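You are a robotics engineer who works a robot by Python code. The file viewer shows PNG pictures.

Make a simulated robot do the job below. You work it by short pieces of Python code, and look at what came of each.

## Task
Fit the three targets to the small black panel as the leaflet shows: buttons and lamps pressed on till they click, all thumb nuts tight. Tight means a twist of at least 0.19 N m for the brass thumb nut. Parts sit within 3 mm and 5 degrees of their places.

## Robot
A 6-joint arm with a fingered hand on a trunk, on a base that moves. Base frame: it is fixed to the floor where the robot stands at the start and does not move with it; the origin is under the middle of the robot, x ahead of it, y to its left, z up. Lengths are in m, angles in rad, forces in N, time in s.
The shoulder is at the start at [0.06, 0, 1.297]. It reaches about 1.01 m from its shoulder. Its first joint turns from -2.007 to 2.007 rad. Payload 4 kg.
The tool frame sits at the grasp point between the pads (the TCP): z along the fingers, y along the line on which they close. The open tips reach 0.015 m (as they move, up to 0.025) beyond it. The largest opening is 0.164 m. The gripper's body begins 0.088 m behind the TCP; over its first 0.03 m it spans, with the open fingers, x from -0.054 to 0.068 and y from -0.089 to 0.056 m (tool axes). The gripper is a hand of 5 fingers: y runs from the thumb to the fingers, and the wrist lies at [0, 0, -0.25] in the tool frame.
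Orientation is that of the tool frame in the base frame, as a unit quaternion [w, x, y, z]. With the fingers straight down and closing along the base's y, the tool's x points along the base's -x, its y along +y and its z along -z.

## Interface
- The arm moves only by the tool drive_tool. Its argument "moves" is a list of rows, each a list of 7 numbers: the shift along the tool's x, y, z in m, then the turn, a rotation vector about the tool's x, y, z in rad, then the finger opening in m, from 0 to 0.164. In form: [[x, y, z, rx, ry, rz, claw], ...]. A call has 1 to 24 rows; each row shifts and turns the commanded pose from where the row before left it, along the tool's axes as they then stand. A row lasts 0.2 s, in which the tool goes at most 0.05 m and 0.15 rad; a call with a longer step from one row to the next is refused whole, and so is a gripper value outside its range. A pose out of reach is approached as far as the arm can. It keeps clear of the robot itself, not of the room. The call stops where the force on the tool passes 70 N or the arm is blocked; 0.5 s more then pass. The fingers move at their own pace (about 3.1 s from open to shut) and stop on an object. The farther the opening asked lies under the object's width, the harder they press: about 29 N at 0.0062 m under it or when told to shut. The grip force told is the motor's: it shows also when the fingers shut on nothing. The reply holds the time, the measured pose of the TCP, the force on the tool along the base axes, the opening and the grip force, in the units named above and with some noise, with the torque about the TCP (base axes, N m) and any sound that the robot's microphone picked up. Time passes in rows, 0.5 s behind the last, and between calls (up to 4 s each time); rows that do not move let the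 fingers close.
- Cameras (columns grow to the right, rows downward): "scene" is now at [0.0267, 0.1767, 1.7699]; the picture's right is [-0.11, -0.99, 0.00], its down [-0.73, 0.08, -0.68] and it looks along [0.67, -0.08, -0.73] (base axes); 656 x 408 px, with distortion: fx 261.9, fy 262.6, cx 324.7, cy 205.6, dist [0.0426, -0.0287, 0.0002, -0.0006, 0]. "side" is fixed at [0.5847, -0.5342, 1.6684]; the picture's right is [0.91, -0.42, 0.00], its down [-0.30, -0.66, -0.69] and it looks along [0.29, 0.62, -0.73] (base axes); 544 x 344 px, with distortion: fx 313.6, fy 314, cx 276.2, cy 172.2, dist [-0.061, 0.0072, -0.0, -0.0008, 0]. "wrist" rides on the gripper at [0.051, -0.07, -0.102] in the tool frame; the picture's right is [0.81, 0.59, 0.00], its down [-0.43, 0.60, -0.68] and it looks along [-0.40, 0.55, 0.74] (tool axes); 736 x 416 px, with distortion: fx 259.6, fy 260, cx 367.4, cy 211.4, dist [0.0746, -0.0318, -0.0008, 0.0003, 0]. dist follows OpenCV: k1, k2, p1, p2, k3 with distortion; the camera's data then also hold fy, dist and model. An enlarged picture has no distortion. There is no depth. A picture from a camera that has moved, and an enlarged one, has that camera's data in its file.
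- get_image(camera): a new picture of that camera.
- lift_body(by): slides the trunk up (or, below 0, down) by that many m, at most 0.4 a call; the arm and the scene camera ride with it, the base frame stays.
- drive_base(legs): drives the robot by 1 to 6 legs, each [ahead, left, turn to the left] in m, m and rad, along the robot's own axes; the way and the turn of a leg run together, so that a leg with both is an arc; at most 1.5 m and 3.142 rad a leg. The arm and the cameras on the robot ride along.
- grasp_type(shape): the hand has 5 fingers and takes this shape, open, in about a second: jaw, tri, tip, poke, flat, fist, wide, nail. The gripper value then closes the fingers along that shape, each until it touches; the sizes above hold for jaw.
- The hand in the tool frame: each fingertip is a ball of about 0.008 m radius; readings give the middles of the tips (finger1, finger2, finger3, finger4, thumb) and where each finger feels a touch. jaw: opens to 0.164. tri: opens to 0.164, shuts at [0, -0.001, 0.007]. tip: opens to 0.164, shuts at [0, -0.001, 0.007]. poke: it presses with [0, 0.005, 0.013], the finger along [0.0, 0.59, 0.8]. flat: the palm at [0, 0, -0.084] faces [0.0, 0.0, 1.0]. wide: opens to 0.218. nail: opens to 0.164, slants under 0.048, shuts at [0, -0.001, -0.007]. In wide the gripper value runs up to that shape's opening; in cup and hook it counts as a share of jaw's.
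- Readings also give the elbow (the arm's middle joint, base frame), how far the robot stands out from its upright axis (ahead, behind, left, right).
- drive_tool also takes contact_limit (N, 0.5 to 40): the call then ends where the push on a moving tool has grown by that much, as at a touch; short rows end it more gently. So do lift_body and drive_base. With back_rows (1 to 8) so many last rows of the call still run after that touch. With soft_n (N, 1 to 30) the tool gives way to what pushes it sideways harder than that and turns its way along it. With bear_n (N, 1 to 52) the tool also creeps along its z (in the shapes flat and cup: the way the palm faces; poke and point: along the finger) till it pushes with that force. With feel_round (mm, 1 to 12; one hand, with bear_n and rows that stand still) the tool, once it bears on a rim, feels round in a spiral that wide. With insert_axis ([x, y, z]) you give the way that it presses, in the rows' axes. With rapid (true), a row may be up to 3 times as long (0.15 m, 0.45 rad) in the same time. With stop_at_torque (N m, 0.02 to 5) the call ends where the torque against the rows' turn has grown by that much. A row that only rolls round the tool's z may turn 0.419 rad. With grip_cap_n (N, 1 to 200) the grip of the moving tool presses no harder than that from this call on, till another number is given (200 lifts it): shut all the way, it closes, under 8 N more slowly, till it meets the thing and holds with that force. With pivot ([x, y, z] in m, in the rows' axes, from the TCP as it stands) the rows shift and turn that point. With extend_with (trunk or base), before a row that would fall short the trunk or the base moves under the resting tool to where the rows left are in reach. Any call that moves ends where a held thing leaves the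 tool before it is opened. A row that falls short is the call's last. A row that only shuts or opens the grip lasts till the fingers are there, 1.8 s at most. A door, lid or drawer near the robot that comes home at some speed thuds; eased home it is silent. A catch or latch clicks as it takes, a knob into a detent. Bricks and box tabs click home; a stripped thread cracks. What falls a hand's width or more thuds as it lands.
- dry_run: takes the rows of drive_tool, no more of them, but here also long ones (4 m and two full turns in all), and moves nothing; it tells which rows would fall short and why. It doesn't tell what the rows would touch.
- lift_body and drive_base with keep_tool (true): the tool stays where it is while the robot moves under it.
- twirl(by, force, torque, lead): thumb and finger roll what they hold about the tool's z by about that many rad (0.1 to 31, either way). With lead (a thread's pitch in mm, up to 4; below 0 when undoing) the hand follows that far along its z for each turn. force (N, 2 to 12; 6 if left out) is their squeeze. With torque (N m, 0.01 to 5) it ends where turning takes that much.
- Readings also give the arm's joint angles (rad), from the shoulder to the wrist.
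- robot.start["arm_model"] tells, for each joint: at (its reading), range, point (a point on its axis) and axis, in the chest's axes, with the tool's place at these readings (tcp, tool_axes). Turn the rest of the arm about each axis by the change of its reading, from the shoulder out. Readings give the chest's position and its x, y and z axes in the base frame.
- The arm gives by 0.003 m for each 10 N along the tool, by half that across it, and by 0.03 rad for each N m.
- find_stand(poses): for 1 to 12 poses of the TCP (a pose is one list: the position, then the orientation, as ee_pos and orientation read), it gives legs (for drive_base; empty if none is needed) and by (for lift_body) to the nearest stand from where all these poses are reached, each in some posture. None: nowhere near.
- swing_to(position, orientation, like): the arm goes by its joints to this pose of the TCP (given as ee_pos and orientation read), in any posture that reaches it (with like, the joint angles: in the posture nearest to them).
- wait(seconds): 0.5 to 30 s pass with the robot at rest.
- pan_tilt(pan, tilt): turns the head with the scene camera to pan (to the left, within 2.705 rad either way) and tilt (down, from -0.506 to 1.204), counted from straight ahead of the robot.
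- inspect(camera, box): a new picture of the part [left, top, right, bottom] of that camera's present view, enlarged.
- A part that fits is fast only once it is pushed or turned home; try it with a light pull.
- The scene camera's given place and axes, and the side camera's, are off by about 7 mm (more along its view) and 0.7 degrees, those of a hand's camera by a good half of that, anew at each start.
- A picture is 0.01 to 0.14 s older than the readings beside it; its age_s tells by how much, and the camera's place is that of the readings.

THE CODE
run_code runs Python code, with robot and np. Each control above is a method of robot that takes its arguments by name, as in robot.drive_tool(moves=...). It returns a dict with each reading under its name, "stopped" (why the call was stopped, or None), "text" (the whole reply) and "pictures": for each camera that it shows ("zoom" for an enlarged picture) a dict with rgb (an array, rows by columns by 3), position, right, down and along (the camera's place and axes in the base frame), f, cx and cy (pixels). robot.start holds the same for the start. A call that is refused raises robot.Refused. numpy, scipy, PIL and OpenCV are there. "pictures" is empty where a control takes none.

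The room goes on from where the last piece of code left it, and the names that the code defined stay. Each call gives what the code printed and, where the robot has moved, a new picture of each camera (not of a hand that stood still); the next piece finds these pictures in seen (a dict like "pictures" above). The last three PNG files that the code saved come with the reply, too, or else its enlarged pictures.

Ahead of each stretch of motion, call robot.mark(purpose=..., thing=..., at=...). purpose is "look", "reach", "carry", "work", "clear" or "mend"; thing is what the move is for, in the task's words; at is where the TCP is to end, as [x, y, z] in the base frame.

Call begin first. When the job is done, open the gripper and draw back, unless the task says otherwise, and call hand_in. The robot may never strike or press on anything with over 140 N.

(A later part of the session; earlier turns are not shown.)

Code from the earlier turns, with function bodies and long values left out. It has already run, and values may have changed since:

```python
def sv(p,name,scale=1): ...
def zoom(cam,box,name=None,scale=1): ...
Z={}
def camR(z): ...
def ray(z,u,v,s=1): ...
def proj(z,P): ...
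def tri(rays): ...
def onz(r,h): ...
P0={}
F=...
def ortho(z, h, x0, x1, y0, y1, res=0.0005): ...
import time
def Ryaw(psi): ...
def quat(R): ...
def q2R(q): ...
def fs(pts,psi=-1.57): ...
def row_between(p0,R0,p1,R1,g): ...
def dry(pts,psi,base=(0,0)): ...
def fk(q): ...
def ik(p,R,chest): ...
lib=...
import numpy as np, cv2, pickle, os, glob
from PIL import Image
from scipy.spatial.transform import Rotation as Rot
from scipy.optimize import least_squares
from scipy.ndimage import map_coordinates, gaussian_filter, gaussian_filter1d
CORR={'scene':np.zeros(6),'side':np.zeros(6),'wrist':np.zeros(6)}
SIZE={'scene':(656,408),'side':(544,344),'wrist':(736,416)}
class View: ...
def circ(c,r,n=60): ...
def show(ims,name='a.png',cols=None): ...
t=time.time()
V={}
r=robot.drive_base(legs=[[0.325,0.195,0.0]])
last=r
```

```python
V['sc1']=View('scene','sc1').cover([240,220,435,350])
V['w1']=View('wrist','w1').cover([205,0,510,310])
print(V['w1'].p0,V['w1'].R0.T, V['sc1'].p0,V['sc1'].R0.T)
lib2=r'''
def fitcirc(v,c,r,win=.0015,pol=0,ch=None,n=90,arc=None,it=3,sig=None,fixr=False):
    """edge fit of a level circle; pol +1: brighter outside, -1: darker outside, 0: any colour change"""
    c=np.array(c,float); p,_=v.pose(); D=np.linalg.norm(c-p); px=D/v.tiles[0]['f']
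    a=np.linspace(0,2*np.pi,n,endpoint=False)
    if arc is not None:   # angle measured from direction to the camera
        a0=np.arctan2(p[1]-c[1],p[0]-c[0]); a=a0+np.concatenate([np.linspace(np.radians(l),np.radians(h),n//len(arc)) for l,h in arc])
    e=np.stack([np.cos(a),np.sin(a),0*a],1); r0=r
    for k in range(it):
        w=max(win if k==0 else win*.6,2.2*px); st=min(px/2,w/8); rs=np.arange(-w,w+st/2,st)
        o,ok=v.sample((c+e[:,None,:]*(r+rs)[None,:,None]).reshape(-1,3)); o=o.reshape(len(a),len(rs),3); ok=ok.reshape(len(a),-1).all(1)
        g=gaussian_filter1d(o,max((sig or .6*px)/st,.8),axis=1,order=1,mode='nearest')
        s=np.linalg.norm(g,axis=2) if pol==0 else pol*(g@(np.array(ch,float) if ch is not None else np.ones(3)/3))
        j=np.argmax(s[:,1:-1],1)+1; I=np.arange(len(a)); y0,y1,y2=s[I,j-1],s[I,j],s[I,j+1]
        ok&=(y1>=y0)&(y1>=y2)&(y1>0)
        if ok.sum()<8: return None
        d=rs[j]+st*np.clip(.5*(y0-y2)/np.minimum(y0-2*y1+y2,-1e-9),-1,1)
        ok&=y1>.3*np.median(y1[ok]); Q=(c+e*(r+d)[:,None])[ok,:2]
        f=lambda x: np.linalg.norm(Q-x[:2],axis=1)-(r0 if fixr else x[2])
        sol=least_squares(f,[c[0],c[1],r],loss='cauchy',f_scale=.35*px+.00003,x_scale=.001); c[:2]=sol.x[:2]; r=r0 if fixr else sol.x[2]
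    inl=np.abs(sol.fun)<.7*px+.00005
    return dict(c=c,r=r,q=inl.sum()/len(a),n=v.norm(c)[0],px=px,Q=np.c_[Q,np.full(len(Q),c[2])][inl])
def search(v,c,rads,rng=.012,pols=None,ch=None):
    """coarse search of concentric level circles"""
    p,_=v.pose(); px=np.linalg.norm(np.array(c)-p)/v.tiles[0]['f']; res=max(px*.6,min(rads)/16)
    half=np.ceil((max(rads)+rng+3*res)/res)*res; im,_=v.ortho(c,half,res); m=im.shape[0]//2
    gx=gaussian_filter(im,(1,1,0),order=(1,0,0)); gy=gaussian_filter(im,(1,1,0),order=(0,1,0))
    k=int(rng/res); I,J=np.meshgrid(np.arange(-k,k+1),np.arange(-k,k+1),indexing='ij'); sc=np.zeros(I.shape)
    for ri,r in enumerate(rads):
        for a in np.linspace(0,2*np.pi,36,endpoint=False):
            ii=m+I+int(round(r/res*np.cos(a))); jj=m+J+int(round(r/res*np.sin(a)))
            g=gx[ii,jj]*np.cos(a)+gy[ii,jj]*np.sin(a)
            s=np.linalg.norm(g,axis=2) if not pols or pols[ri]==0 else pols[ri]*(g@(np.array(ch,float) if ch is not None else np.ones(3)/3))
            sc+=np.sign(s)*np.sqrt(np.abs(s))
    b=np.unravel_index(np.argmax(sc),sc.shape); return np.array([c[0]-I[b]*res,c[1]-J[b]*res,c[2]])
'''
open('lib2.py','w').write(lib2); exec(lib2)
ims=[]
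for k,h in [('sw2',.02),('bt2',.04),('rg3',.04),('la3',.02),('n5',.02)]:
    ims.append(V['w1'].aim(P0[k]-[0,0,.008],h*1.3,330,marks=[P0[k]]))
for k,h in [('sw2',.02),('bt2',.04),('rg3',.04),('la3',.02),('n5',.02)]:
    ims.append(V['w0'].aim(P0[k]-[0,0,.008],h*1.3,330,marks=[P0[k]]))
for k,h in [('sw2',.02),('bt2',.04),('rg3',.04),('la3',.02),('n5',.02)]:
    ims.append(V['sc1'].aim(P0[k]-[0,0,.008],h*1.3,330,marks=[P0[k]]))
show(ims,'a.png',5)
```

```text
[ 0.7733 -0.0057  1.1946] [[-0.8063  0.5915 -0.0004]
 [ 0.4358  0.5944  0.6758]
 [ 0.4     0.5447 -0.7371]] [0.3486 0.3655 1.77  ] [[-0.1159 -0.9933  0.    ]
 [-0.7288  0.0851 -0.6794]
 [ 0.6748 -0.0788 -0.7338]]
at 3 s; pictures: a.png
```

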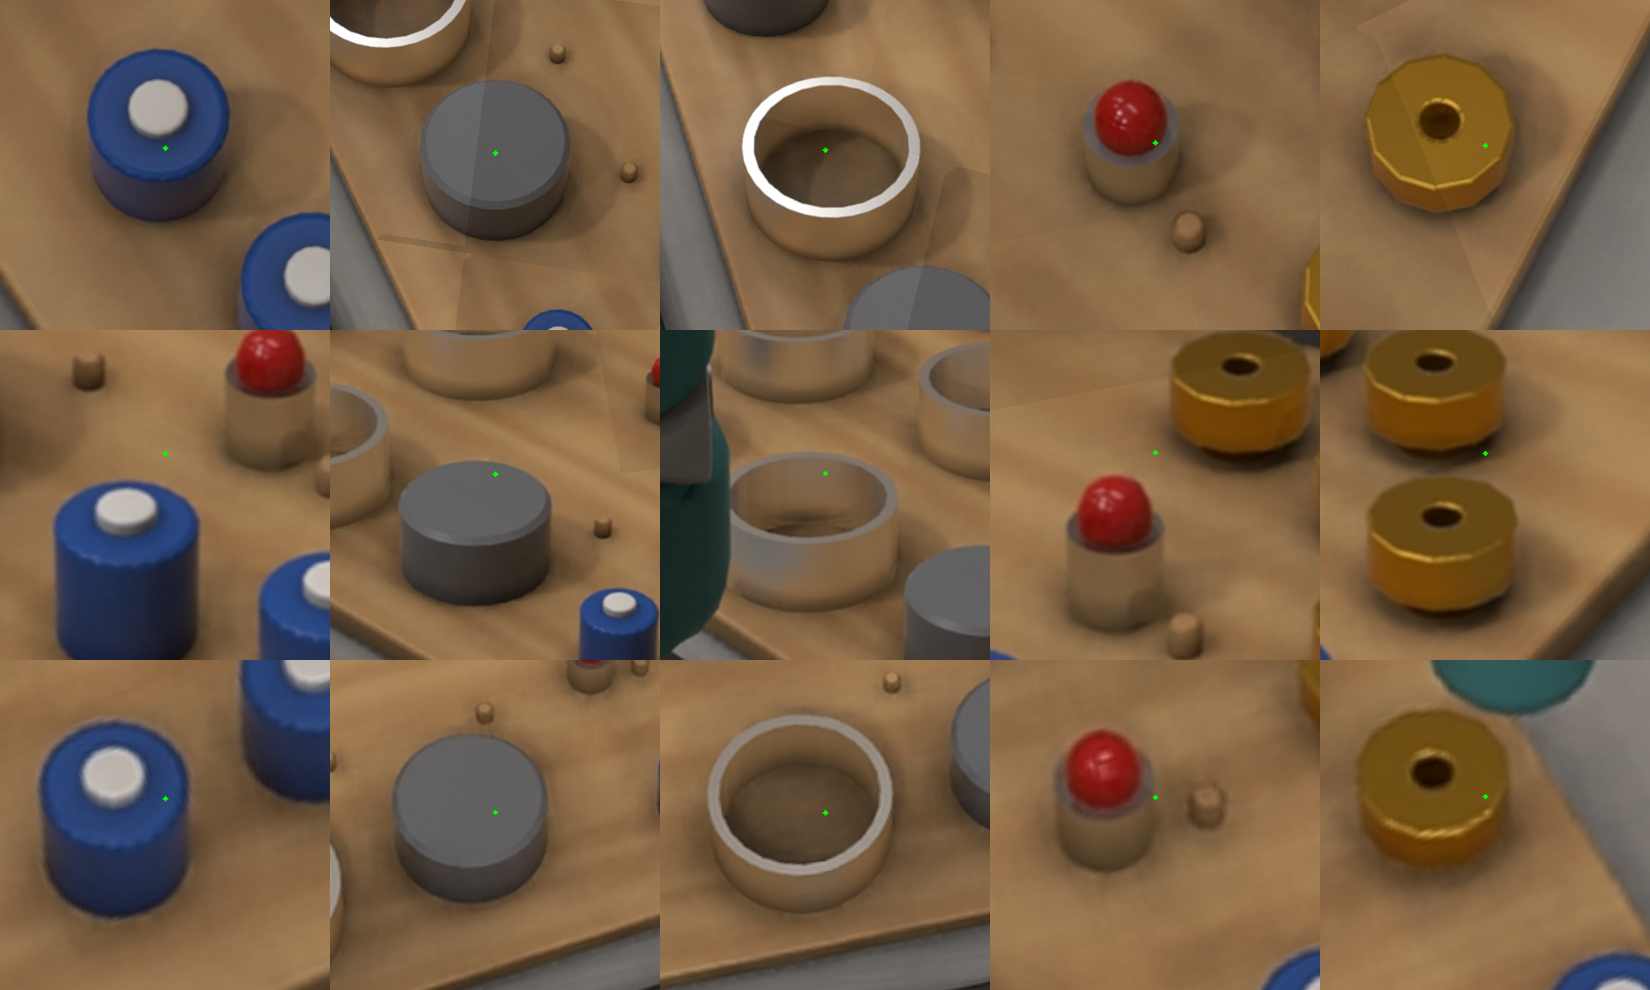

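```python
lib3=r'''
def samplen_g(s,n,groups):
    n=n.reshape(groups,-1,2); out=np.zeros(n.shape[:2]+(3,),np.float32); best=np.zeros(groups)
    for t in s.tiles:
        u=t['cx']+t['f']*n[...,0]; v=t['cy']+t['f']*n[...,1]; H,W=t['rgb'].shape[:2]
        m=np.minimum(np.minimum(u,W-1-u),np.minimum(v,H-1-v)).min(1)
        sc=np.where(m>1,t['f']*(1+.3*np.minimum(m,40)/40),0); i=np.nonzero(sc>best)[0]
        if len(i):
            for c in range(3): out[i,:,c]=map_coordinates(t['rgb'][...,c],[v[i],u[i]],order=1,output=np.float32)
            best[i]=sc[i]
    return out,best>0
View.samplen_g=samplen_g
'''
exec(lib3)
lib2=lib2.replace("o,ok=v.sample((c+e[:,None,:]*(r+rs)[None,:,None]).reshape(-1,3)); o=o.reshape(len(a),len(rs),3); ok=ok.reshape(len(a),-1).all(1)","o,ok=v.samplen_g(v.norm((c+e[:,None,:]*(r+rs)[None,:,None]).reshape(-1,3)),len(a))")
exec(lib2)
P=dict(P0)
P['g1a']=np.array([1.0405,.4935,.829]);P['g1b']=np.array([.9345,.4865,.828]);P['g3a']=np.array([.8274,-.2406,.829]);P['g3b']=np.array([.832,-.3473,.829])
SPEC={'sw':dict(r=[.0046],pol=[-1],ch=[.5,.5,0],win=.001),'rg':dict(r=[.0248,.0282],pol=[0,0],ch=None,win=.0012),'n':dict(r=[.003],pol=[1],ch=None,win=.001),
      'so':dict(r=[.0117],pol=[1],ch=None,win=.0015),'g':dict(r=[.0037],pol=[1],ch=None,win=.001)}
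def kind(k): 
    import re; return re.match('[a-z]+',k).group()
def meas(v,k,rng=.012,c=None):
    sp=SPEC[kind(k)]; c=P[k] if c is None else c
    if not v.sample(c)[1][0]: return None
    if rng>0: c=search(v,c,sp['r'],rng,sp['pol'],sp['ch'])
    fs=[fitcirc(v,c,r,sp['win'],p,sp['ch']) for r,p in zip(sp['r'],sp['pol'])]
    if any(f is None for f in fs): return None
    c=np.mean([f['c'] for f in fs],0)
    return dict(c=c,n=v.norm(c)[0],q=np.mean([f['q'] for f in fs]),r=[f['r'] for f in fs],px=fs[0]['px'],Q=np.concatenate([f['Q'] for f in fs]))
OBS={}
keys=[k for k in P if kind(k) in SPEC]
for vn,v in V.items():
    ims=[]
    for k in keys:
        m=meas(v,k,.017 if vn=='w0' else .012)
        if m is None: continue
        OBS[vn,k]=m; im=v.aim(m['c'],max(SPEC[kind(k)]['r'])*1.3+.006,160,marks=[m['Q'][::3]]); cv2.putText(im,'%s %.2f'%(k,m['q']),(2,12),0,.45,(255,255,0)); ims.append(im)
        print(vn,k,m['c']-P[k],np.array(m['r']),round(m['q'],2))
    if vn in('w0','w1','sc1'): show(ims,vn+'.png',7)
```

```text
sc0 so1 [0.0012 0.0008 0.    ] [0.0124] 1.0
sc0 so2 [0.0013 0.0006 0.    ] [0.0124] 1.0
sc0 so3 [0.001  0.0004 0.    ] [0.0124] 1.0
sc0 sw1 [0.0019 0.0004 0.    ] [0.0048] 1.0
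sc0 sw2 [0.0016 0.0003 0.    ] [0.0048] 0.98
sc0 sw3 [ 0.0016 -0.0002  0.    ] [0.0048] 1.0
sc0 rg1 [0.0019 0.0014 0.    ] [0.0251 0.0288] 0.99
sc0 rg2 [0.002  0.0009 0.    ] [0.0251 0.0288] 0.99
sc0 rg3 [0.0024 0.0007 0.    ] [0.0251 0.0288] 1.0
sc0 n1 [0.0014 0.0006 0.    ] [0.0029] 1.0
sc0 n2 [0.0013 0.0006 0.    ] [0.0028] 1.0
sc0 n3 [0.0011 0.0002 0.    ] [0.0029] 1.0
sc0 n4 [0.0011 0.0002 0.    ] [0.0029] 1.0
sc0 n5 [0.001  0.0003 0.    ] [0.0031] 1.0
sc0 n6 [0.0011 0.0005 0.    ] [0.003] 1.0
sc0 g2a [0.0005 0.0001 0.    ] [0.0038] 1.0
sc0 g2b [0.0003 0.0005 0.    ] [0.0038] 1.0
sc0 g1a [0.0011 0.001  0.    ] [0.0037] 1.0
sc0 g1b [0.0015 0.001  0.    ] [0.0037] 1.0
sc0 g3a [-0.002  -0.0009  0.    ] [0.006] 0.53
sc0 g3b [-0.0106  0.002   0.    ] [0.0037] 0.71
sd0 so1 [-0.0008 -0.0014  0.    ] [0.0123] 1.0
sd0 so2 [-0.0006 -0.001   0.    ] [0.0123] 1.0
sd0 so3 [-0.0003 -0.0002  0.    ] [0.0123] 1.0
sd0 sw1 [-0.0003 -0.001   0.    ] [0.0046] 1.0
sd0 sw2 [-0.0005 -0.0005  0.    ] [0.0047] 1.0
sd0 sw3 [-0.0006 -0.0005  0.    ] [0.0046] 1.0
sd0 rg1 [-0.0003 -0.0005  0.    ] [0.0249 0.0286] 1.0
sd0 rg2 [-0.0004 -0.0009  0.    ] [0.0249 0.0285] 0.99
sd0 rg3 [-0.0005  0.0001  0.    ] [0.0249 0.0286] 1.0
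sd0 n1 [-0.0005 -0.0013  0.    ] [0.003] 1.0
sd0 n2 [-0.0007 -0.0015  0.    ] [0.003] 1.0
sd0 n3 [-0.001  -0.0011  0.    ] [0.0031] 1.0
sd0 n4 [-0.0011 -0.001   0.    ] [0.0032] 1.0
sd0 n5 [-0.0008 -0.0009  0.    ] [0.0032] 1.0
sd0 n6 [-0.001  -0.0011  0.    ] [0.0031] 1.0
sd0 g2a [-0.0008 -0.0012  0.    ] [0.0038] 1.0
sd0 g2b [-0.0001 -0.001   0.    ] [0.0038] 1.0
sd0 g1a [ 0.0012 -0.0026  0.    ] [0.0037] 1.0
sd0 g1b [ 0.0017 -0.0031  0.    ] [0.0037] 1.0
sd0 g3a [-0.0002 -0.0009  0.    ] [0.0038] 1.0
sd0 g3b [-0.0003 -0.0006  0.    ] [0.0038] 1.0
w0 so1 [-0.0082 -0.0109  0.    ] [0.0119] 1.0
w0 so2 [-0.0083 -0.0066  0.    ] [0.0119] 1.0
w0 so3 [-0.0085 -0.002   0.    ] [0.012] 1.0
w0 sw1 [-0.0128 -0.012   0.    ] [0.0046] 0.97
w0 sw2 [-0.015  -0.0035  0.    ] [0.0046] 0.97
w0 sw3 [-0.0153 -0.0024  0.    ] [0.0046] 0.98
w0 rg1 [-0.0163 -0.0105  0.    ] [0.026  0.0277] 0.82
w0 rg2 [-0.0164 -0.0079  0.    ] [0.0257 0.0266] 0.55
w0 rg3 [-0.0135 -0.0066  0.    ] [0.0243 0.0278] 0.85
w0 n1 [-0.0143 -0.0071  0.    ] [0.0036] 0.38
w0 n2 [-0.0137 -0.0117  0.    ] [0.0039] 0.47
w0 n3 [-0.0055 -0.0134  0.    ] [0.0028] 0.52
w0 n4 [0.0095 0.0135 0.    ] [0.0027] 0.5
w0 n5 [-0.002   0.0024  0.    ] [0.003] 0.52
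w0 n6 [-0.0081 -0.0016  0.    ] [0.0026] 0.54
w0 g2b [0.0038 0.0048 0.    ] [0.0049] 0.53
w0 g1a [-0.0158  0.001   0.    ] [0.0033] 0.6
w0 g1b [-0.0055  0.0163  0.    ] [0.0031] 0.73
sc1 so1 [0.0077 0.0072 0.    ] [0.0124] 1.0
sc1 so2 [0.0069 0.0061 0.    ] [0.0125] 1.0
sc1 so3 [0.006  0.0049 0.    ] [0.0125] 1.0
sc1 sw1 [0.0089 0.007  0.    ] [0.0048] 1.0
sc1 sw2 [0.0079 0.005  0.    ] [0.0048] 1.0
sc1 sw3 [0.0078 0.0042 0.    ] [0.0048] 1.0
sc1 rg1 [0.0096 0.0076 0.    ] [0.0252 0.0289] 1.0
sc1 rg2 [0.0096 0.0066 0.    ] [0.0253 0.0289] 1.0
sc1 rg3 [0.0087 0.0061 0.    ] [0.0253 0.0291] 1.0
sc1 n1 [0.0099 0.0073 0.    ] [0.0031] 1.0
sc1 n2 [0.0098 0.007  0.    ] [0.003] 1.0
sc1 n3 [0.0086 0.0055 0.    ] [0.0031] 1.0
sc1 n4 [0.0084 0.0052 0.    ] [0.0031] 1.0
sc1 n5 [0.008  0.0051 0.    ] [0.0031] 1.0
sc1 n6 [0.0089 0.0057 0.    ] [0.0031] 1.0
sc1 g2a [0.008  0.0047 0.    ] [0.0036] 0.78
sc1 g2b [0.0075 0.0051 0.    ] [0.0038] 1.0
sc1 g1a [0.0112 0.0089 0.    ] [0.0038] 1.0
sc1 g1b [0.0109 0.0087 0.    ] [0.0038] 1.0
w1 sw1 [ 0.0028 -0.0055  0.    ] [0.0045] 0.99
w1 sw2 [0.003  0.0062 0.    ] [0.0045] 0.98
w1 sw3 [0.0027 0.0076 0.    ] [0.0046] 0.99
w1 rg1 [-0.0008 -0.0028  0.    ] [0.024  0.0275] 0.96
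w1 rg2 [-0.0013  0.0001  0.    ] [0.0239 0.0274] 1.0
w1 rg3 [0.0024 0.0015 0.    ] [0.0241 0.0276] 0.99
w1 n1 [-0.0035 -0.0045  0.    ] [0.0029] 1.0
w1 n2 [-0.0042 -0.0027  0.    ] [0.0029] 1.0
w1 n3 [-0.0014  0.0058  0.    ] [0.0031] 1.0
w1 n4 [-0.001   0.0074  0.    ] [0.0031] 1.0
w1 n5 [0.0007 0.0082 0.    ] [0.0032] 1.0
w1 n6 [-0.0038  0.0085  0.    ] [0.003] 1.0
w1 g2a [-0.0005 -0.008   0.    ] [0.0035] 0.44
w1 g2b [-0.0007 -0.0092  0.    ] [0.0058] 0.24
w1 g1a [-0.0027 -0.0099  0.    ] [0.0035] 1.0
w1 g1b [ 0.0019 -0.0094  0.    ] [0.0035] 1.0
at 3 s; pictures: w0.png, sc1.png, w1.png
```

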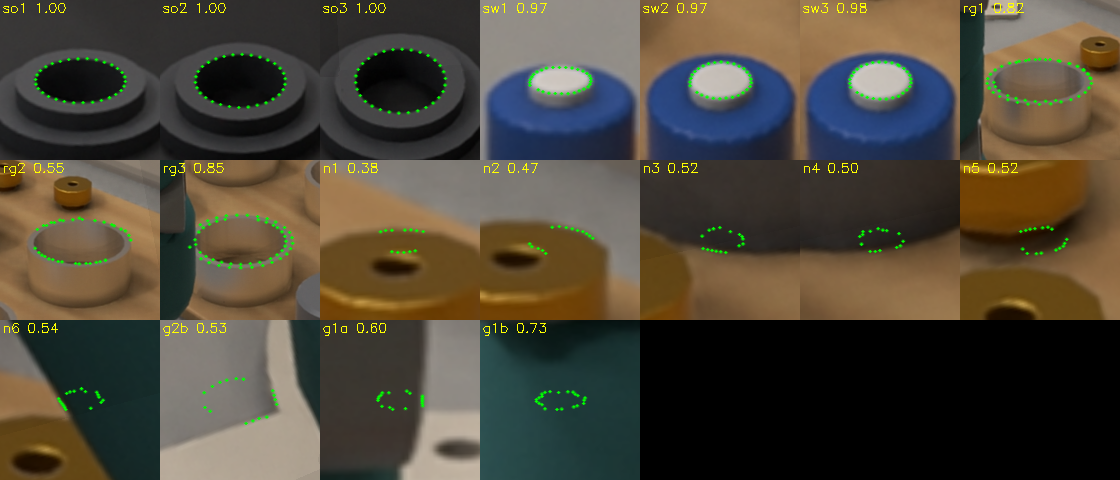

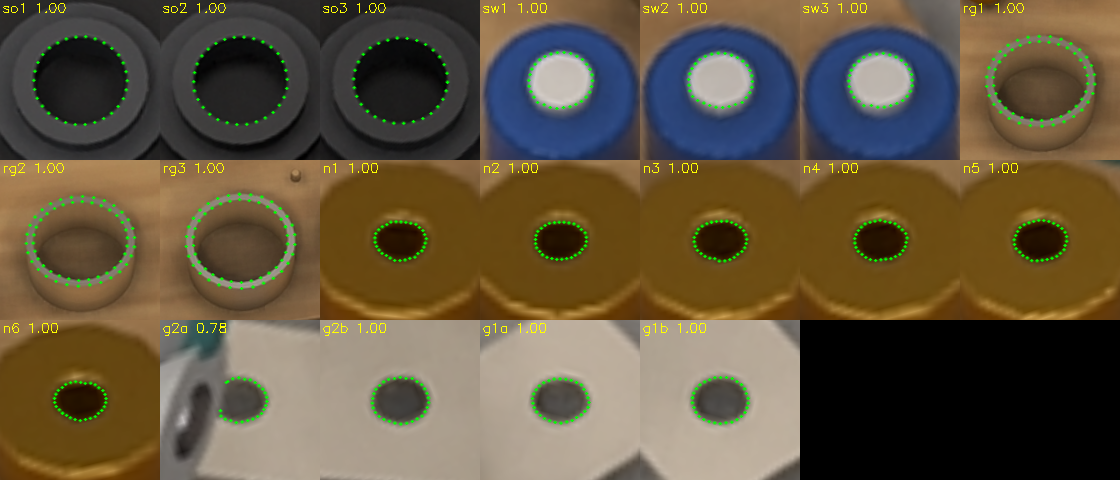

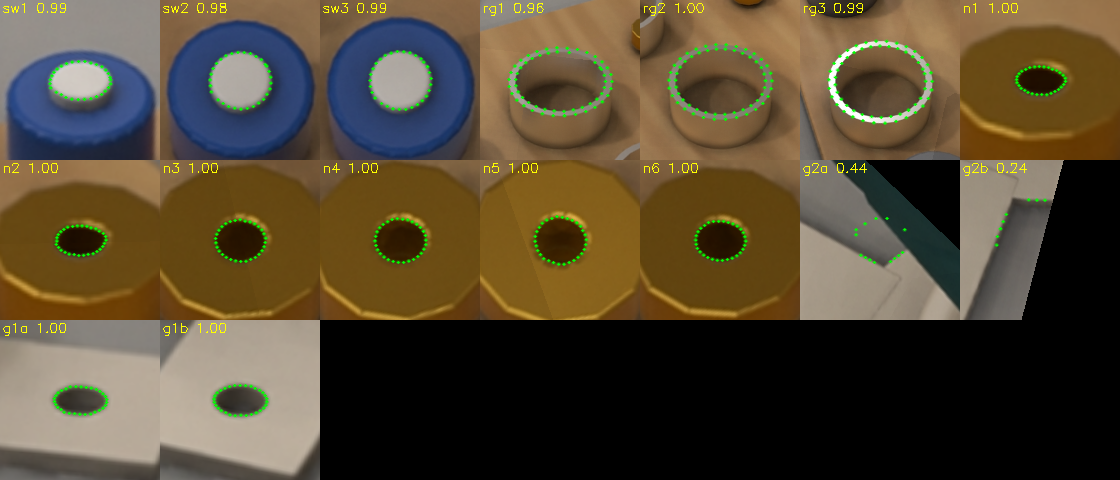

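```python
lib4=r'''
OWN={'wrist':(.0003,.0007),'scene':(.0003,.0005),'side':(1e-6,1e-6)}
EXTRA=[]
def BA(verbose=True,qmin=.9):
    obs={k:m for k,m in OBS.items() if m['q']>=qmin}
    ks=sorted({k for _,k in obs}); vs=sorted({v for v,_ in obs if V[v].cam!='side'}); grp=sorted({kind(k) for k in ks}); cams=['scene','side','wrist']
    x0=np.r_[np.concatenate([CORR[c] for c in cams]),np.concatenate([V[v].own for v in vs]),np.concatenate([P[k][:2] for k in ks]),[np.mean([P[k][2] for k in ks if kind(k)==g]) for g in grp]]
    o1=18;o2=o1+6*len(vs);o3=o2+2*len(ks)
    byv={}
    for (v,k),m in obs.items(): byv.setdefault(v,[]).append(k)
    idx={v:np.array([ks.index(k) for k in l]) for v,l in byv.items()}; gi=np.array([grp.index(kind(k)) for k in ks])
    N={v:np.array([obs[v,k]['n'] for k in l]) for v,l in byv.items()}
    Dd={v:np.array([np.linalg.norm(P[k]-V[v].p0) for k in l])[:,None] for v,l in byv.items()}
    SG={v:np.array([.3*obs[v,k]['px']+.00008 for k in l])[:,None] for v,l in byv.items()}
    def un(x):
        C={c:x[6*i:6*i+6] for i,c in enumerate(cams)}; O={v:x[o1+6*i:o1+6*i+6] for i,v in enumerate(vs)}
        return C,O,np.c_[x[o2:o3].reshape(-1,2),x[o3:][gi]]
    def res(x,parts=False):
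        C,O,X=un(x); out={}
        for v in byv:
            n=V[v].norm(X[idx[v]],C[V[v].cam],O.get(v,np.zeros(6))); out[v]=(n-N[v])*Dd[v]/(1+(N[v]**2).sum(1,keepdims=True))**.5
        if parts: return out
        r=[]
        for v in byv:
            t=(out[v]/SG[v]).ravel(); r.append(np.sign(t)*np.sqrt(2*4*(np.sqrt(1+t*t/4)-1)+1e-18))
        r+=[C['scene']/[.005,.005,.008,.009,.009,.009],C['side']/[.005,.005,.008,.009,.009,.009],C['wrist']/[.003,.003,.004,.005,.005,.005]]
        r+=[O[v]/np.repeat(OWN[V[v].cam],3) for v in vs]
        r+=[np.atleast_1d(e(C,O,dict(zip(ks,X)))) for e in EXTRA]
        return np.concatenate(r)
    s=least_squares(res,x0,x_scale=.001,method='lm',diff_step=None); C,O,X=un(s.x)
    for c in cams: CORR[c]=C[c].copy()
    for v in vs: V[v].own=O[v].copy()
    for k,p in zip(ks,X): P[k]=p.copy()
    sd=np.sqrt(np.diag(np.linalg.inv(s.jac.T@s.jac)))
    if verbose:
        for i,c in enumerate(cams): print(c,CORR[c]*1e3,'+-',(sd[6*i:6*i+6]*1e3).round(1))
        for v,o in res(s.x,True).items(): print(v,len(o),'rms mm %.2f'%(1e3*np.sqrt((o**2).mean())),'own',(V[v].own*1e3).round(2))
        print({g:(round(s.x[o3+i],4),round(sd[o3+i],4)) for i,g in enumerate(grp)})
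    return {k:sd[o2+2*i:o2+2*i+2] for i,k in enumerate(ks)}
'''
exec(lib4)
sd=BA()
for k in keys:
    for vn in ['w0','w1']:
        if OBS.get((vn,k),{'q':0})['q']<.9:
            m=meas(V[vn],k,.004)
            if m is not None and m['q']>.9: OBS[vn,k]=m; print('new',vn,k,m['c']-P[k])
sd=BA()
for k in keys: print(k,P[k],sd.get(k))
```

```text
scene [  5.0652   6.3211  -1.4779  -3.506  -17.5901   4.4017] +- [2.9 2.8 3.1 1.7 1.6 1.2]
side [ 3.9975 -0.4934 -1.5685  0.886  -1.4198  2.9603] +- [2.6 2.5 3.3 1.2 1.6 1.4]
wrist [ 0.711   2.3439  1.1346 -0.7228  0.4076  2.0498] +- [2.4 2.3 3.2 1.2 1.4 1.3]
sc0 19 rms mm 0.08 own [ 0.06  0.01  0.11 -0.05 -0.33 -0.11]
sd0 21 rms mm 0.07 own [0. 0. 0. 0. 0. 0.]
w0 6 rms mm 0.06 own [-0.1   0.05 -0.3  -1.    0.64  0.19]
sc1 18 rms mm 0.09 own [-0.08 -0.02 -0.12  0.1   0.33  0.14]
w1 14 rms mm 0.05 own [ 0.11 -0.03  0.31  1.03 -0.62 -0.21]
{'g': (np.float64(0.804), np.float64(0.003)), 'n': (np.float64(0.8252), np.float64(0.003)), 'rg': (np.float64(0.8363), np.float64(0.003)), 'so': (np.float64(0.8264), np.float64(0.0029)), 'sw': (np.float64(0.8369), np.float64(0.0029))}
new w0 n3 [ 0.0001 -0.      0.    ]
new w0 n4 [ 0.     -0.0001  0.    ]
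new w0 n5 [ 0.0001 -0.      0.    ]
new w0 n6 [-0.0001 -0.0002  0.    ]
new w1 g2a [-0.0003  0.0002  0.    ]
new w0 g2b [ 0.     -0.0001  0.    ]
new w1 g2b [-0.0001  0.0001  0.    ]
new w0 g1a [0.     0.0004 0.    ]
scene [  5.1917   6.3678  -1.6221  -3.6032 -17.8078   4.229 ] +- [2.8 2.7 3.1 1.6 1.5 1.2]
side [ 4.2492 -0.4408 -1.6358  0.8421 -1.6856  2.8943] +- [2.6 2.5 3.2 1.1 1.5 1.3]
wrist [ 0.7982  2.3738  1.1916 -0.4847  0.4312  1.8622] +- [2.4 2.3 3.2 0.9 1.3 1.3]
sc0 19 rms mm 0.08 own [ 0.06 -0.01  0.11 -0.08 -0.32 -0.14]
sd0 21 rms mm 0.08 own [0. 0. 0. 0. 0. 0.]
w0 12 rms mm 0.06 own [-0.1   0.07 -0.35 -0.96  0.69  0.09]
sc1 18 rms mm 0.09 own [-0.08 -0.01 -0.13  0.13  0.33  0.17]
w1 16 rms mm 0.05 own [ 0.11 -0.05  0.36  0.98 -0.68 -0.12]
{'g': (np.float64(0.8038), np.float64(0.0029)), 'n': (np.float64(0.8249), np.float64(0.0029)), 'rg': (np.float64(0.8361), np.float64(0.0029)), 'so': (np.float64(0.8262), np.float64(0.0029)), 'sw': (np.float64(0.8367), np.float64(0.0029))}
so1 [0.6939 0.4191 0.8262] [0.0027 0.0027]
so2 [0.6917 0.2543 0.8262] [0.0027 0.0026]
so3 [0.6897 0.0897 0.8262] [0.0026 0.0026]
sw1 [0.8499 0.4385 0.8367] [0.0027 0.0027]
sw2 [0.8532 0.1109 0.8367] [0.0027 0.0026]
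sw3 [0.857  0.0724 0.8367] [0.0026 0.0026]
rg1 [0.9564 0.3663 0.8361] [0.0028 0.0027]
rg2 [0.9708 0.2734 0.8361] [0.0027 0.0027]
rg3 [0.8641 0.2591 0.8361] [0.0027 0.0027]
n1 [1.0347 0.3972 0.8249] [0.0028 0.0028]
n2 [1.0441 0.3447 0.8249] [0.0028 0.0027]
n3 [0.9676 0.135  0.8249] [0.0027 0.0027]
n4 [0.9566 0.098  0.8249] [0.0027 0.0026]
n5 [0.9167 0.0738 0.8249] [0.0027 0.0026]
n6 [1.0237 0.0851 0.8249] [0.0027 0.0027]
g2a [ 1.003  -0.021   0.8038] [0.0027 0.0026]
g2b [ 0.8933 -0.0254  0.8038] [0.0027 0.0026]
g1a [1.0591 0.5236 0.8038] [0.0029 0.0029]
g1b [0.9497 0.5151 0.8038] [0.0028 0.0028]
g3a [ 0.8365 -0.2331  0.8038] [0.0026 0.0026]
g3b [ 0.8409 -0.3429  0.8038] [0.0026 0.0026]
at 3 s; pictures: none, as the robot has not moved
```

```python
lib5=r'''
sT=.677; cT=np.sqrt(1-sT*sT); c36,s36=np.cos(np.radians(36)),np.sin(np.radians(36))
RC=np.array([[c36,s36,0],[-cT*s36,cT*c36,-sT],[-sT*s36,sT*c36,cT]]).T; PC=np.array([.0509,-.0701,-.102])
LOG=[]
class St: pass
st=St()
def tool_from(pic):
    R=camR(pic)@RC.T; return np.array(pic['position'])-R@PC,R
def yaw(R): return np.arctan2(-R[0,1],R[1,1])
def upd(r,pr=True):
    st.r=r; w=r['pictures'].get('wrist') if r.get('pictures') else None
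    if w is None: w=robot.get_image(camera='wrist')['pictures']['wrist']
    st.p,st.R=tool_from(w); LOG.append(({k:v for k,v in r.items() if k!='pictures'},st.p.copy(),st.R.copy()))
    if pr:
        skip=('clock','ee_pos','orientation','force:','torque:','finger_gap','grasp_force','shape','fingertips','joint angles','elbow','trunk travel','robot x','stands out','chest','head pan','at ')
        ex=[l for l in r['text'].split('\n') if not l.startswith(skip)]
        print('t',r['clock'],'p',st.p,'yaw %.1f'%np.degrees(yaw(st.R)),'tilt',(st.R[:2,2]*1e3).round(1),'ee-p',((np.array(r['ee_pos'])-st.p)*1e3).round(1),'F',r['force'],'T',r['torque'],'gap',r['finger_gap'],'gf',r['grasp_force'],'|',' ; '.join(ex))
    return r
def sync(): st.cp,st.cR=st.p.copy(),st.R.copy()
def rows_to(poses,p=None,R=None):
    p=st.cp if p is None else p; R=st.cR if R is None else R; rows=[]
    for q,Rq,g in poses:
        rows.append([float(x) for x in list(R.T@(np.array(q)-p))+list(Rot.from_matrix(R.T@Rq).as_rotvec())+[g]]); p,R=np.array(q),Rq
    return rows
def run(poses,pr=True,**kw):
    rows=rows_to(poses); r=robot.drive_tool(moves=rows,**kw); upd(r,pr)
    st.cp,st.cR=np.array(poses[-1][0],float),poses[-1][1]; st.g=poses[-1][2]
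    return r
def line(p1,R1,g,n=None,v=.04,p0=None,R0=None):
    p0=st.cp if p0 is None else np.array(p0); R0=st.cR if R0 is None else R0; p1=np.array(p1,float)
    rv=Rot.from_matrix(R0.T@R1).as_rotvec(); n=n or max(1,int(np.ceil(max(np.linalg.norm(p1-p0)/v,np.linalg.norm(rv)/.145))))
    return [(p0+(p1-p0)*t,R0@Rot.from_rotvec(rv*t).as_matrix(),g) for t in np.arange(1,n+1)/n]
'''
exec(lib5)
upd(last); sync()
robot.mark(purpose='reach',thing='blue switch',at=[0.857,0.072,0.826])
r=robot.grasp_type(shape='tri'); upd(r); print(r['fingertips'])
r=run(line([*P['sw3'][:2],.875],Ryaw(-np.pi/2),.040,n=13)); print(r['text'])
```

```text
t 2.7 p [0.8245 0.064  1.0925] yaw -0.3 tilt [-0.6 -1.5] ee-p [0.  0.8 0.6] F [0.5, -0.7, 0.5] T [0.03, 0.02, -0.01] gap 0.1641 gf 0.1 | 
t 3.6 p [0.8263 0.0643 1.0911] yaw -0.3 tilt [-3.5 -0.9] ee-p [0.2 0.9 1. ] F [0.1, -0.2, 0.0] T [0.01, -0.01, 0.03] gap 0.1641 gf 0.1 | 
[[0.1106, -0.0355, -0.0089], [0.0529, 0.073, 0.0079], [-0.0528, 0.0724, 0.0074], [-0.1107, -0.0359, -0.0093], [0.0002, -0.0909, 0.0074]]
t 6.7 p [0.8589 0.075  0.8747] yaw -90.0 tilt [ 3.4 -0.3] ee-p [-1.2 -1.4  1.1] F [0.6, -0.2, -0.3] T [-0.02, -0.03, 0.0] gap 0.0398 gf 0.1 | joints allow a turn about the tool's z of: [3.142, -2.793]
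clock: 6.7
ee_pos: [0.8577, 0.0736, 0.8758]
orientation: [0.001, 0.707, 0.707, 0.0]
force: [0.6, -0.2, -0.3]
torque: [-0.02, -0.03, 0.0]
finger_gap: 0.0398
grasp_force: 0.1
shape: tri
fingertips: [[0.1121, -0.0359, -0.0101], [0.0139, 0.0203, 0.0054], [-0.0139, 0.0199, 0.0051], [-0.1123, -0.0359, -0.0093], [0.0, -0.0253, 0.0051]]
joint angles: [0.234, 0.897, 0.0, 1.864, 0.003, 0.377, -0.243]
elbow: [0.6756, 0.1178, 1.4863]
joints allow a turn about the tool's z of: [3.142, -2.793]
trunk travel left (down, up): [-0.825, 0.165]
robot x, y, heading: [0.3217, 0.1919, -0.003]
stands out: [0.596, 0.325, 0.308, 0.321]
chest position: [0.3256, 0.1907, 1.2952]
chest axes: [[1.0, -0.0044, -0.0018], [0.0044, 1.0, -0.0003], [0.0019, 0.0003, 1.0]]
head pan, tilt: [-0.112, 0.824]
at 7 s; pictures: scene, wrist, side
```

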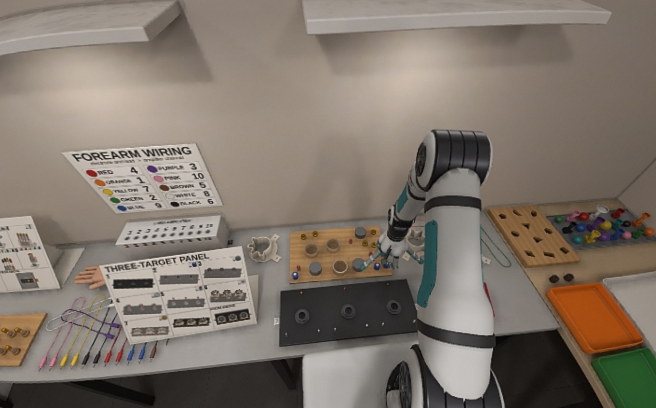

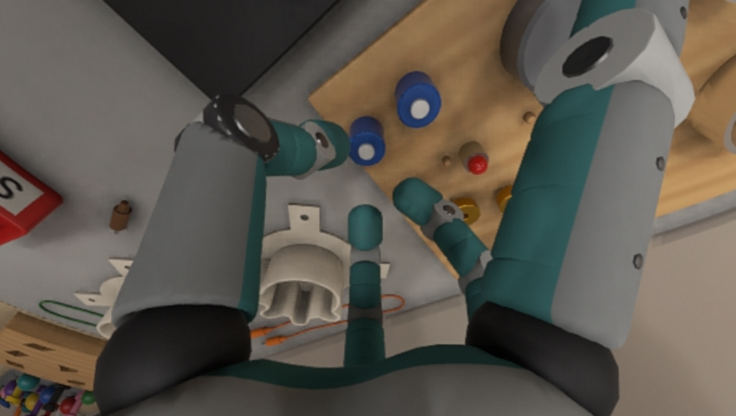

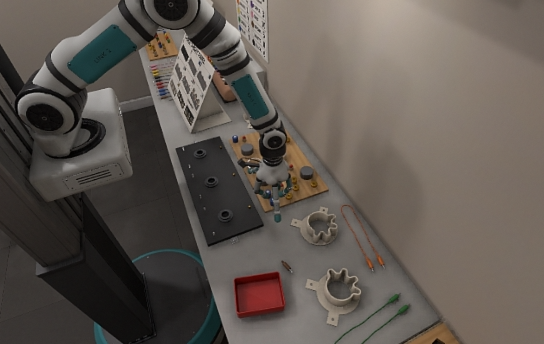

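```python
V['w2']=v=View('wrist','w2').cover([270,60,520,290])
def addview(v,ks,rng=.003,qmin=.9,pic=None):
    ims=[]
    for k in ks:
        m=meas(v,k,rng)
        if m is None: continue
        if m['q']>=qmin: OBS[v.name,k]=m; print(k,((m['c']-P[k])[:2]*1e3).round(2),(np.array(m['r'])*1e3).round(2),round(m['q'],2),end=' | ')
        im=v.aim(m['c'],max(SPEC[kind(k)]['r'])*1.3+.006,200,marks=[m['Q'][::3]]); cv2.putText(im,'%s %.2f'%(k,m['q']),(2,12),0,.45,(255,255,0)); ims.append(im)
    print()
    if pic and ims: show(ims,pic,min(6,len(ims)))
addview(v,['sw2','sw3','n5','n4','g2a','g2b'],.008,pic='a.png')
V['sc2']=View('scene','sc2').cover([240,220,400,350]); addview(V['sc2'],['so1','so2','so3','sw1','rg1','rg2','rg3','n1','n2','g1a','g1b'])
sd=BA()
for k in ['sw3','so3']: print(k,P[k],sd.get(k))
tips=np.array(st.r['fingertips']); W=st.p+tips@st.R.T
def sph(v,c,r,n=40):
    p,_=v.pose(); a=np.array(c)-p; D=np.linalg.norm(a); a/=D; e1=np.cross(a,[0,0,1.]); e1/=np.linalg.norm(e1); e2=np.cross(a,e1)
    t=np.linspace(0,2*np.pi,n,endpoint=False); return c+r*D/np.sqrt(D*D-r*r)*(np.outer(np.cos(t),e1)+np.outer(np.sin(t),e2))
show([v.aim(st.p-[0,0,.005],[.05,.04],1100,marks=[sph(v,W[i],.008) for i in (1,2,4)],gain=1.3)],'b.png')
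```

```text
g2b [-0.29  5.08] [3.87] 1.0 | 
so1 [ 0.75 -0.12] [12.65] 1.0 | so2 [ 0.82 -0.31] [12.66] 1.0 | so3 [ 0.57 -0.46] [12.65] 1.0 | sw1 [ 0.54 -0.09] [4.87] 1.0 | n1 [ 0.6  -0.14] [3.14] 1.0 | n2 [ 0.76 -0.15] [3.09] 1.0 | g1a [ 0.73 -0.18] [3.84] 1.0 | g1b [ 0.68 -0.17] [3.86] 1.0 | 
scene [  2.6992   5.5536  -0.0217  -3.745  -18.1843   4.6836] +- [1.6 2.4 2.3 1.5 1.4 1.1]
side [ 5.0006 -1.7971  1.0347  1.1121 -1.3689  3.0994] +- [1.5 2.1 2.3 1.1 1.4 1.2]
wrist [ 0.4647  4.1054  4.2654 -0.7009  0.3083  2.1168] +- [0.6 1.9 2.  0.9 1.2 1.2]
sc0 19 rms mm 0.09 own [ 0.08 -0.03  0.12 -0.2  -0.35 -0.14]
sd0 21 rms mm 0.08 own [0. 0. 0. 0. 0. 0.]
w0 12 rms mm 0.06 own [-0.14  0.07 -0.37 -0.97  0.8   0.15]
sc1 18 rms mm 0.08 own [-0.01 -0.02 -0.09  0.1   0.16  0.18]
w1 16 rms mm 0.05 own [ 0.14 -0.03  0.36  0.98 -0.74 -0.16]
w2 1 rms mm 0.00 own [ 0.   -0.03  0.03 -0.05 -0.02 -0.01]
sc2 8 rms mm 0.07 own [-0.09  0.04 -0.04  0.15  0.2  -0.02]
{'g': (np.float64(0.8025), np.float64(0.0028)), 'n': (np.float64(0.8237), np.float64(0.0028)), 'rg': (np.float64(0.8349), np.float64(0.0028)), 'so': (np.float64(0.825), np.float64(0.0027)), 'sw': (np.float64(0.8355), np.float64(0.0028))}
sw3 [0.8594 0.075  0.8355] [0.0004 0.0005]
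so3 [0.692  0.0923 0.825 ] [0.0005 0.0005]
at 7 s; pictures: a.png, b.png
```

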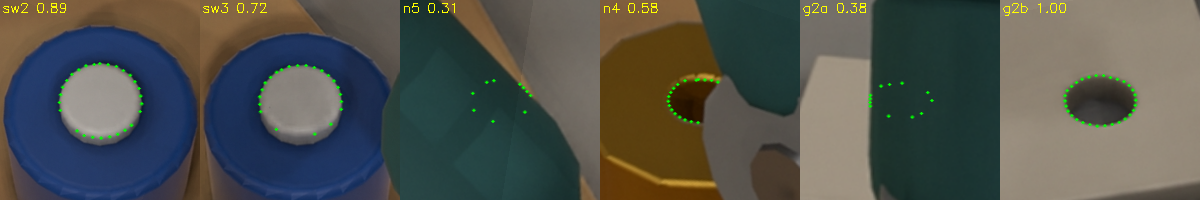

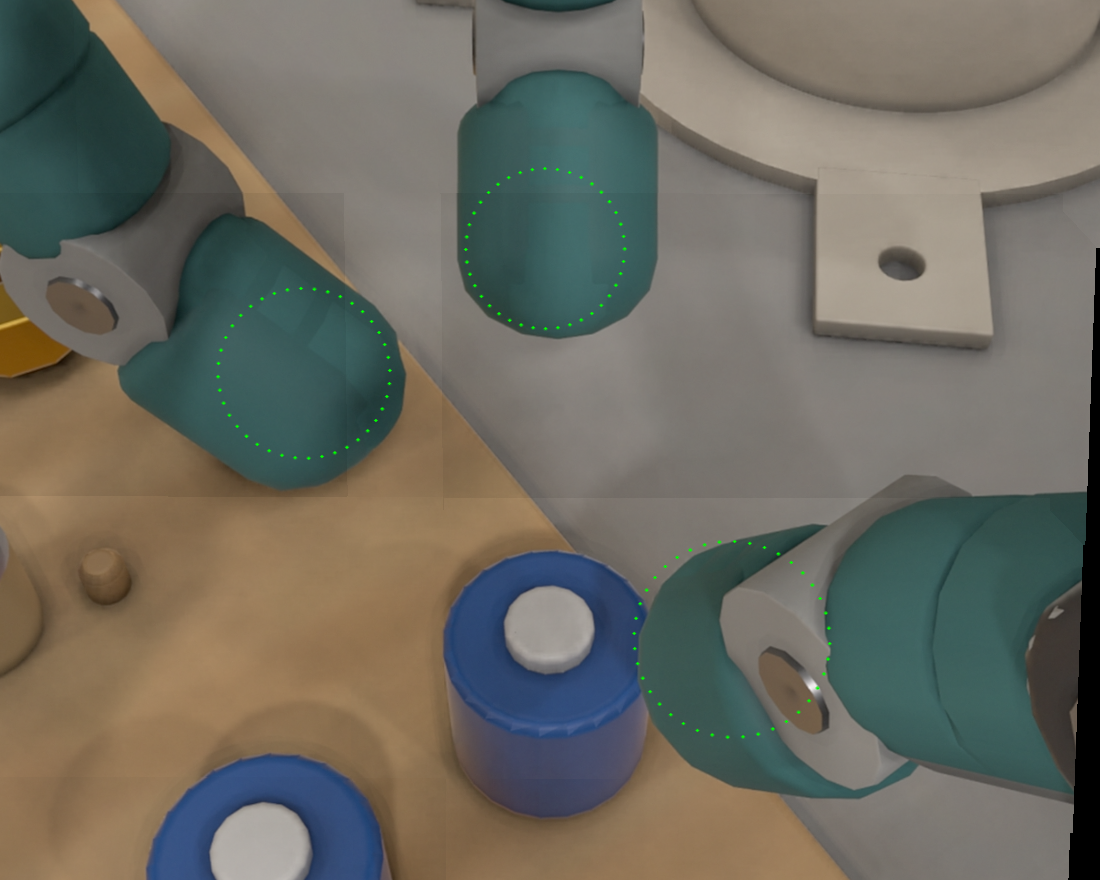

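```python
lib6=r'''
def fitball(v,c,r,ch=(1,-1,0),win=.002,arc=(0,360),n=60,it=3):
    c=np.array(c,float); p,_=v.pose()
    for k in range(it):
        a=c-p; D=np.linalg.norm(a); a/=D; e1=np.cross(a,[0,0,1.]); e1/=np.linalg.norm(e1); e2=-np.cross(a,e1); px=D/v.tiles[0]['f']
        t=np.radians(np.linspace(*arc,n)); e2d=np.c_[np.sin(t),np.cos(t)]; e=np.outer(e2d[:,0],e1)+np.outer(e2d[:,1],e2)  # t=0 is up
        w=max(win if k==0 else win/2,2.2*px); stp=min(px/2,w/8); rs=np.arange(-w,w+stp/2,stp)
        o,ok=v.samplen_g(v.norm((c+e[:,None]*(r+rs)[None,:,None]).reshape(-1,3)),n)
        s=-(gaussian_filter1d(o,max(.6*px/stp,.8),axis=1,order=1,mode='nearest')@np.array(ch,float))
        j=np.argmax(s[:,1:-1],1)+1; I=np.arange(n); y0,y1,y2=s[I,j-1],s[I,j],s[I,j+1]; ok&=(y1>=y0)&(y1>=y2)&(y1>0)
        if ok.sum()<8: return None
        d=rs[j]+stp*np.clip(.5*(y0-y2)/np.minimum(y0-2*y1+y2,-1e-9),-1,1); Q=(e2d*(r+d)[:,None])[ok]
        sol=least_squares(lambda x:np.linalg.norm(Q-x[:2],axis=1)-x[2],[0,0,r],loss='cauchy',f_scale=.35*px+.00003,x_scale=.001)
        Q3=c+np.outer(Q[:,0],e1)+np.outer(Q[:,1],e2); c=c+sol.x[0]*e1+sol.x[1]*e2; r=sol.x[2]
    inl=np.abs(sol.fun)<.7*px+.00005
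    return dict(c=c,r=[r],q=inl.sum()/n,n=v.norm(c)[0],px=px,Q=Q3[inl])
def redblob(v,c,rng):
    im=v.aim(c,rng+.007,120).astype(float); P_,rt,dn,res,n,m=v.last
    s=gaussian_filter(im[...,0]-2*im[...,1],.004/res); i,j=np.unravel_index(s.argmax(),s.shape); return P_+(j-n/2)*res*rt+(i-m/2)*res*dn
SPEC['la']=dict(r=[.0055]); SPEC['sw']['arc']=[(60,300)]
SPEC['bt']=dict(r=[.0225],pol=[0],ch=None,win=.0015,arc=[(95,265)])
def meas(v,k,rng=.012,c=None):
    sp=SPEC[kind(k)]; c=P[k] if c is None else c
    if not v.sample(c)[1][0]: return None
    if kind(k)=='la': return fitball(v,redblob(v,c,rng),.0055,arc=(-125,125))
    if rng>0: c=search(v,c,sp['r'],rng,sp['pol'],sp['ch'])
    fs=[fitcirc(v,c,r,sp['win'],p,sp['ch'],arc=sp.get('arc')) for r,p in zip(sp['r'],sp['pol'])]
    if any(f is None for f in fs): return None
    c=np.mean([f['c'] for f in fs],0)
    return dict(c=c,n=v.norm(c)[0],q=np.mean([f['q'] for f in fs]),r=[f['r'] for f in fs],px=fs[0]['px'],Q=np.concatenate([f['Q'] for f in fs]))
'''
exec(lib6)
# re-triangulate the hand-picked points with the corrected cameras
def zr(zk,vn,u,vv,s):
    z=Z[zk]; u=(u+.5)/s-.5; vv=(vv+.5)/s-.5; return V[vn].ray([(u-z['cx'])/z['f'],(vv-z['cy'])/z['f']])
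for k,(a,b) in F.items():
    if (k not in keys): P[k]=tri([zr(a[0],'sc0',a[1],a[2],1.5),zr('sd_b','sd0',b[0],b[1],1.8)])[0]; print(k,P[k])
F1={'st1':(('sc_pl',211,465),(305,99)),'st2':(('sc_pl',541,437),(341,200)),'st3':(('sc_pl',704,424),(361,255)),
'st4':(('sc_pr',288,468),(404,376)),'st5':(('sc_pr',449,455),(429,442)),'st6':(('sc_pr',769,428),(481,588)),
'lp1':(('sc_pl',416,133),(521,98)),'lp2':(('sc_pl',865,97),(597,253)),'lp3':(('sc_pr',568,134),(686,438)),
'cFL':(('sc_pl',210,128),(515,37)),'cNL':(('sc_pl',139,572),(260,106)),'cFR':(('sc_pr',772,97),(767,539)),'cNR':(('sc_pr',850,521),(449,657))}
for k,(a,b) in F1.items():
    P[k]=tri([zr(a[0],'sc0',a[1],a[2],1.5),zr('sd_p','sd0',b[0],b[1],2)])[0]; print(k,P[k])
for vn in V:
    print(vn); addview(V[vn],['la1','la2','la3','sw1','sw2','sw3'],.003,pic=vn+'.png' if vn in('w2','w1','sd0') else None)
sd=BA()
for k in ['sw3','so3','la3']: print(k,P[k],sd.get(k))
```

```text
bt1 [0.8737 0.3604 0.8334]
bt2 [0.8711 0.1853 0.8334]
bt3 [1.0272 0.1466 0.8339]
la1 [0.8868 0.4277 0.8279]
la2 [0.9885 0.1968 0.8276]
la3 [0.9145 0.1264 0.8277]
pg1 [0.9137 0.2195 0.8134]
pg2 [0.9125 0.1647 0.813 ]
pg3 [0.911  0.1103 0.8135]
bNL [0.8306 0.4653 0.8062]
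bFL [1.0786 0.4593 0.807 ]
bFR [1.068  0.0516 0.807 ]
bNR [0.8202 0.0579 0.8076]
st1 [0.6429 0.4775 0.8275]
st2 [0.641  0.3672 0.828 ]
st3 [0.6403 0.3125 0.8277]
st4 [0.6386 0.2025 0.8281]
st5 [0.6383 0.1478 0.8276]
st6 [0.6363 0.038  0.8283]
lp1 [0.7818 0.4202 0.8219]
lp2 [0.7801 0.2557 0.8213]
lp3 [0.7773 0.091  0.8219]
cFL [0.8015 0.4996 0.811 ]
cNL [0.6131 0.5013 0.8129]
cFR [0.7946 0.0113 0.812 ]
cNR [0.6081 0.0143 0.8111]
sc0
la1 [ 0.06 -0.03] [5.78] 1.0 | la2 [0.19 0.36] [5.8] 1.0 | la3 [ 0.09 -0.09] [5.78] 1.0 | sw1 [ 0.21 -0.1 ] [4.86] 1.0 | sw2 [-0.09  0.1 ] [4.84] 1.0 | sw3 [-0.15  0.13] [4.9] 1.0 | 
sd0
la1 [ 0.15 -0.09] [5.89] 1.0 | la2 [ 0.24 -0.1 ] [6.04] 1.0 | la3 [ 0.06 -0.15] [5.95] 0.98 | sw1 [0.23 0.08] [4.75] 1.0 | sw2 [0.03 0.08] [4.81] 1.0 | sw3 [0.04 0.05] [4.81] 1.0 | 
w0
la2 [ 0.29 -0.1 ] [5.9] 0.9 | la3 [ 0.1  -0.22] [6.08] 0.95 | sw1 [ 0.07 -0.  ] [4.87] 0.98 | sw2 [0.07 0.06] [4.89] 0.97 | sw3 [ 0.03 -0.01] [4.89] 0.98 | 
sc1
la1 [-0.28  0.09] [5.94] 1.0 | la2 [0.28 0.08] [5.82] 1.0 | la3 [-0.01 -0.19] [5.88] 1.0 | sw1 [-0.07  0.07] [4.86] 1.0 | sw2 [ 0.05 -0.  ] [4.88] 1.0 | sw3 [ 0.04 -0.04] [4.85] 1.0 | 
w1
la1 [-0.06 -0.13] [6.02] 0.9 | la2 [ 0.16 -0.15] [6.15] 1.0 | la3 [ 0.01 -0.39] [6.19] 1.0 | sw1 [-0.08 -0.05] [4.82] 0.99 | sw2 [-0.02 -0.08] [4.88] 1.0 | sw3 [-0.02 -0.03] [4.88] 1.0 | 
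w2
sw2 [ 0.16 -0.47] [4.93] 0.93 | sw3 [ 0.16 -0.19] [4.92] 0.92 | 
sc2
la1 [-0.25  0.1 ] [5.88] 1.0 | la2 [0.11 0.15] [5.88] 1.0 | la3 [-0.05 -0.15] [5.85] 1.0 | sw1 [-0.12  0.03] [4.89] 1.0 | sw2 [-0.11  0.07] [4.87] 1.0 | 
scene [  3.0313   5.4297  -0.0659  -3.9504 -18.1096   4.786 ] +- [1.5 2.3 2.3 1.4 1.4 1.1]
side [ 5.1556 -1.6824  0.4757  0.7808 -1.3228  3.2912] +- [1.4 2.1 2.2 1.  1.3 1.2]
wrist [ 0.2486  3.9088  4.0599 -0.4098  0.3247  2.3697] +- [0.5 1.9 2.  0.9 1.1 1.2]
sc0 22 rms mm 0.11 own [ 0.05 -0.03  0.12 -0.21 -0.31 -0.14]
sd0 24 rms mm 0.08 own [0. 0. 0. 0. 0. 0.]
w0 14 rms mm 0.07 own [-0.18  0.03 -0.42 -0.93  0.95  0.12]
sc1 21 rms mm 0.09 own [ 0.02 -0.02 -0.12  0.14  0.15  0.16]
w1 19 rms mm 0.06 own [ 0.18  0.01  0.27  0.83 -0.76 -0.24]
w2 3 rms mm 0.03 own [-0.   -0.03  0.16 -0.17 -0.12  0.09]
sc2 12 rms mm 0.08 own [-0.09  0.05 -0.01  0.13  0.17 -0.  ]
{'g': (np.float64(0.8021), np.float64(0.0028)), 'la': (np.float64(0.8273), np.float64(0.0028)), 'n': (np.float64(0.8233), np.float64(0.0028)), 'rg': (np.float64(0.8345), np.float64(0.0028)), 'so': (np.float64(0.8247), np.float64(0.0027)), 'sw': (np.float64(0.8351), np.float64(0.0027))}
sw3 [0.8594 0.0746 0.8351] [0.0004 0.0004]
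so3 [0.6919 0.0918 0.8247] [0.0004 0.0004]
la3 [0.9146 0.1257 0.8273] [0.0004 0.0004]
at 7 s; pictures: sd0.png, w1.png, w2.png
```

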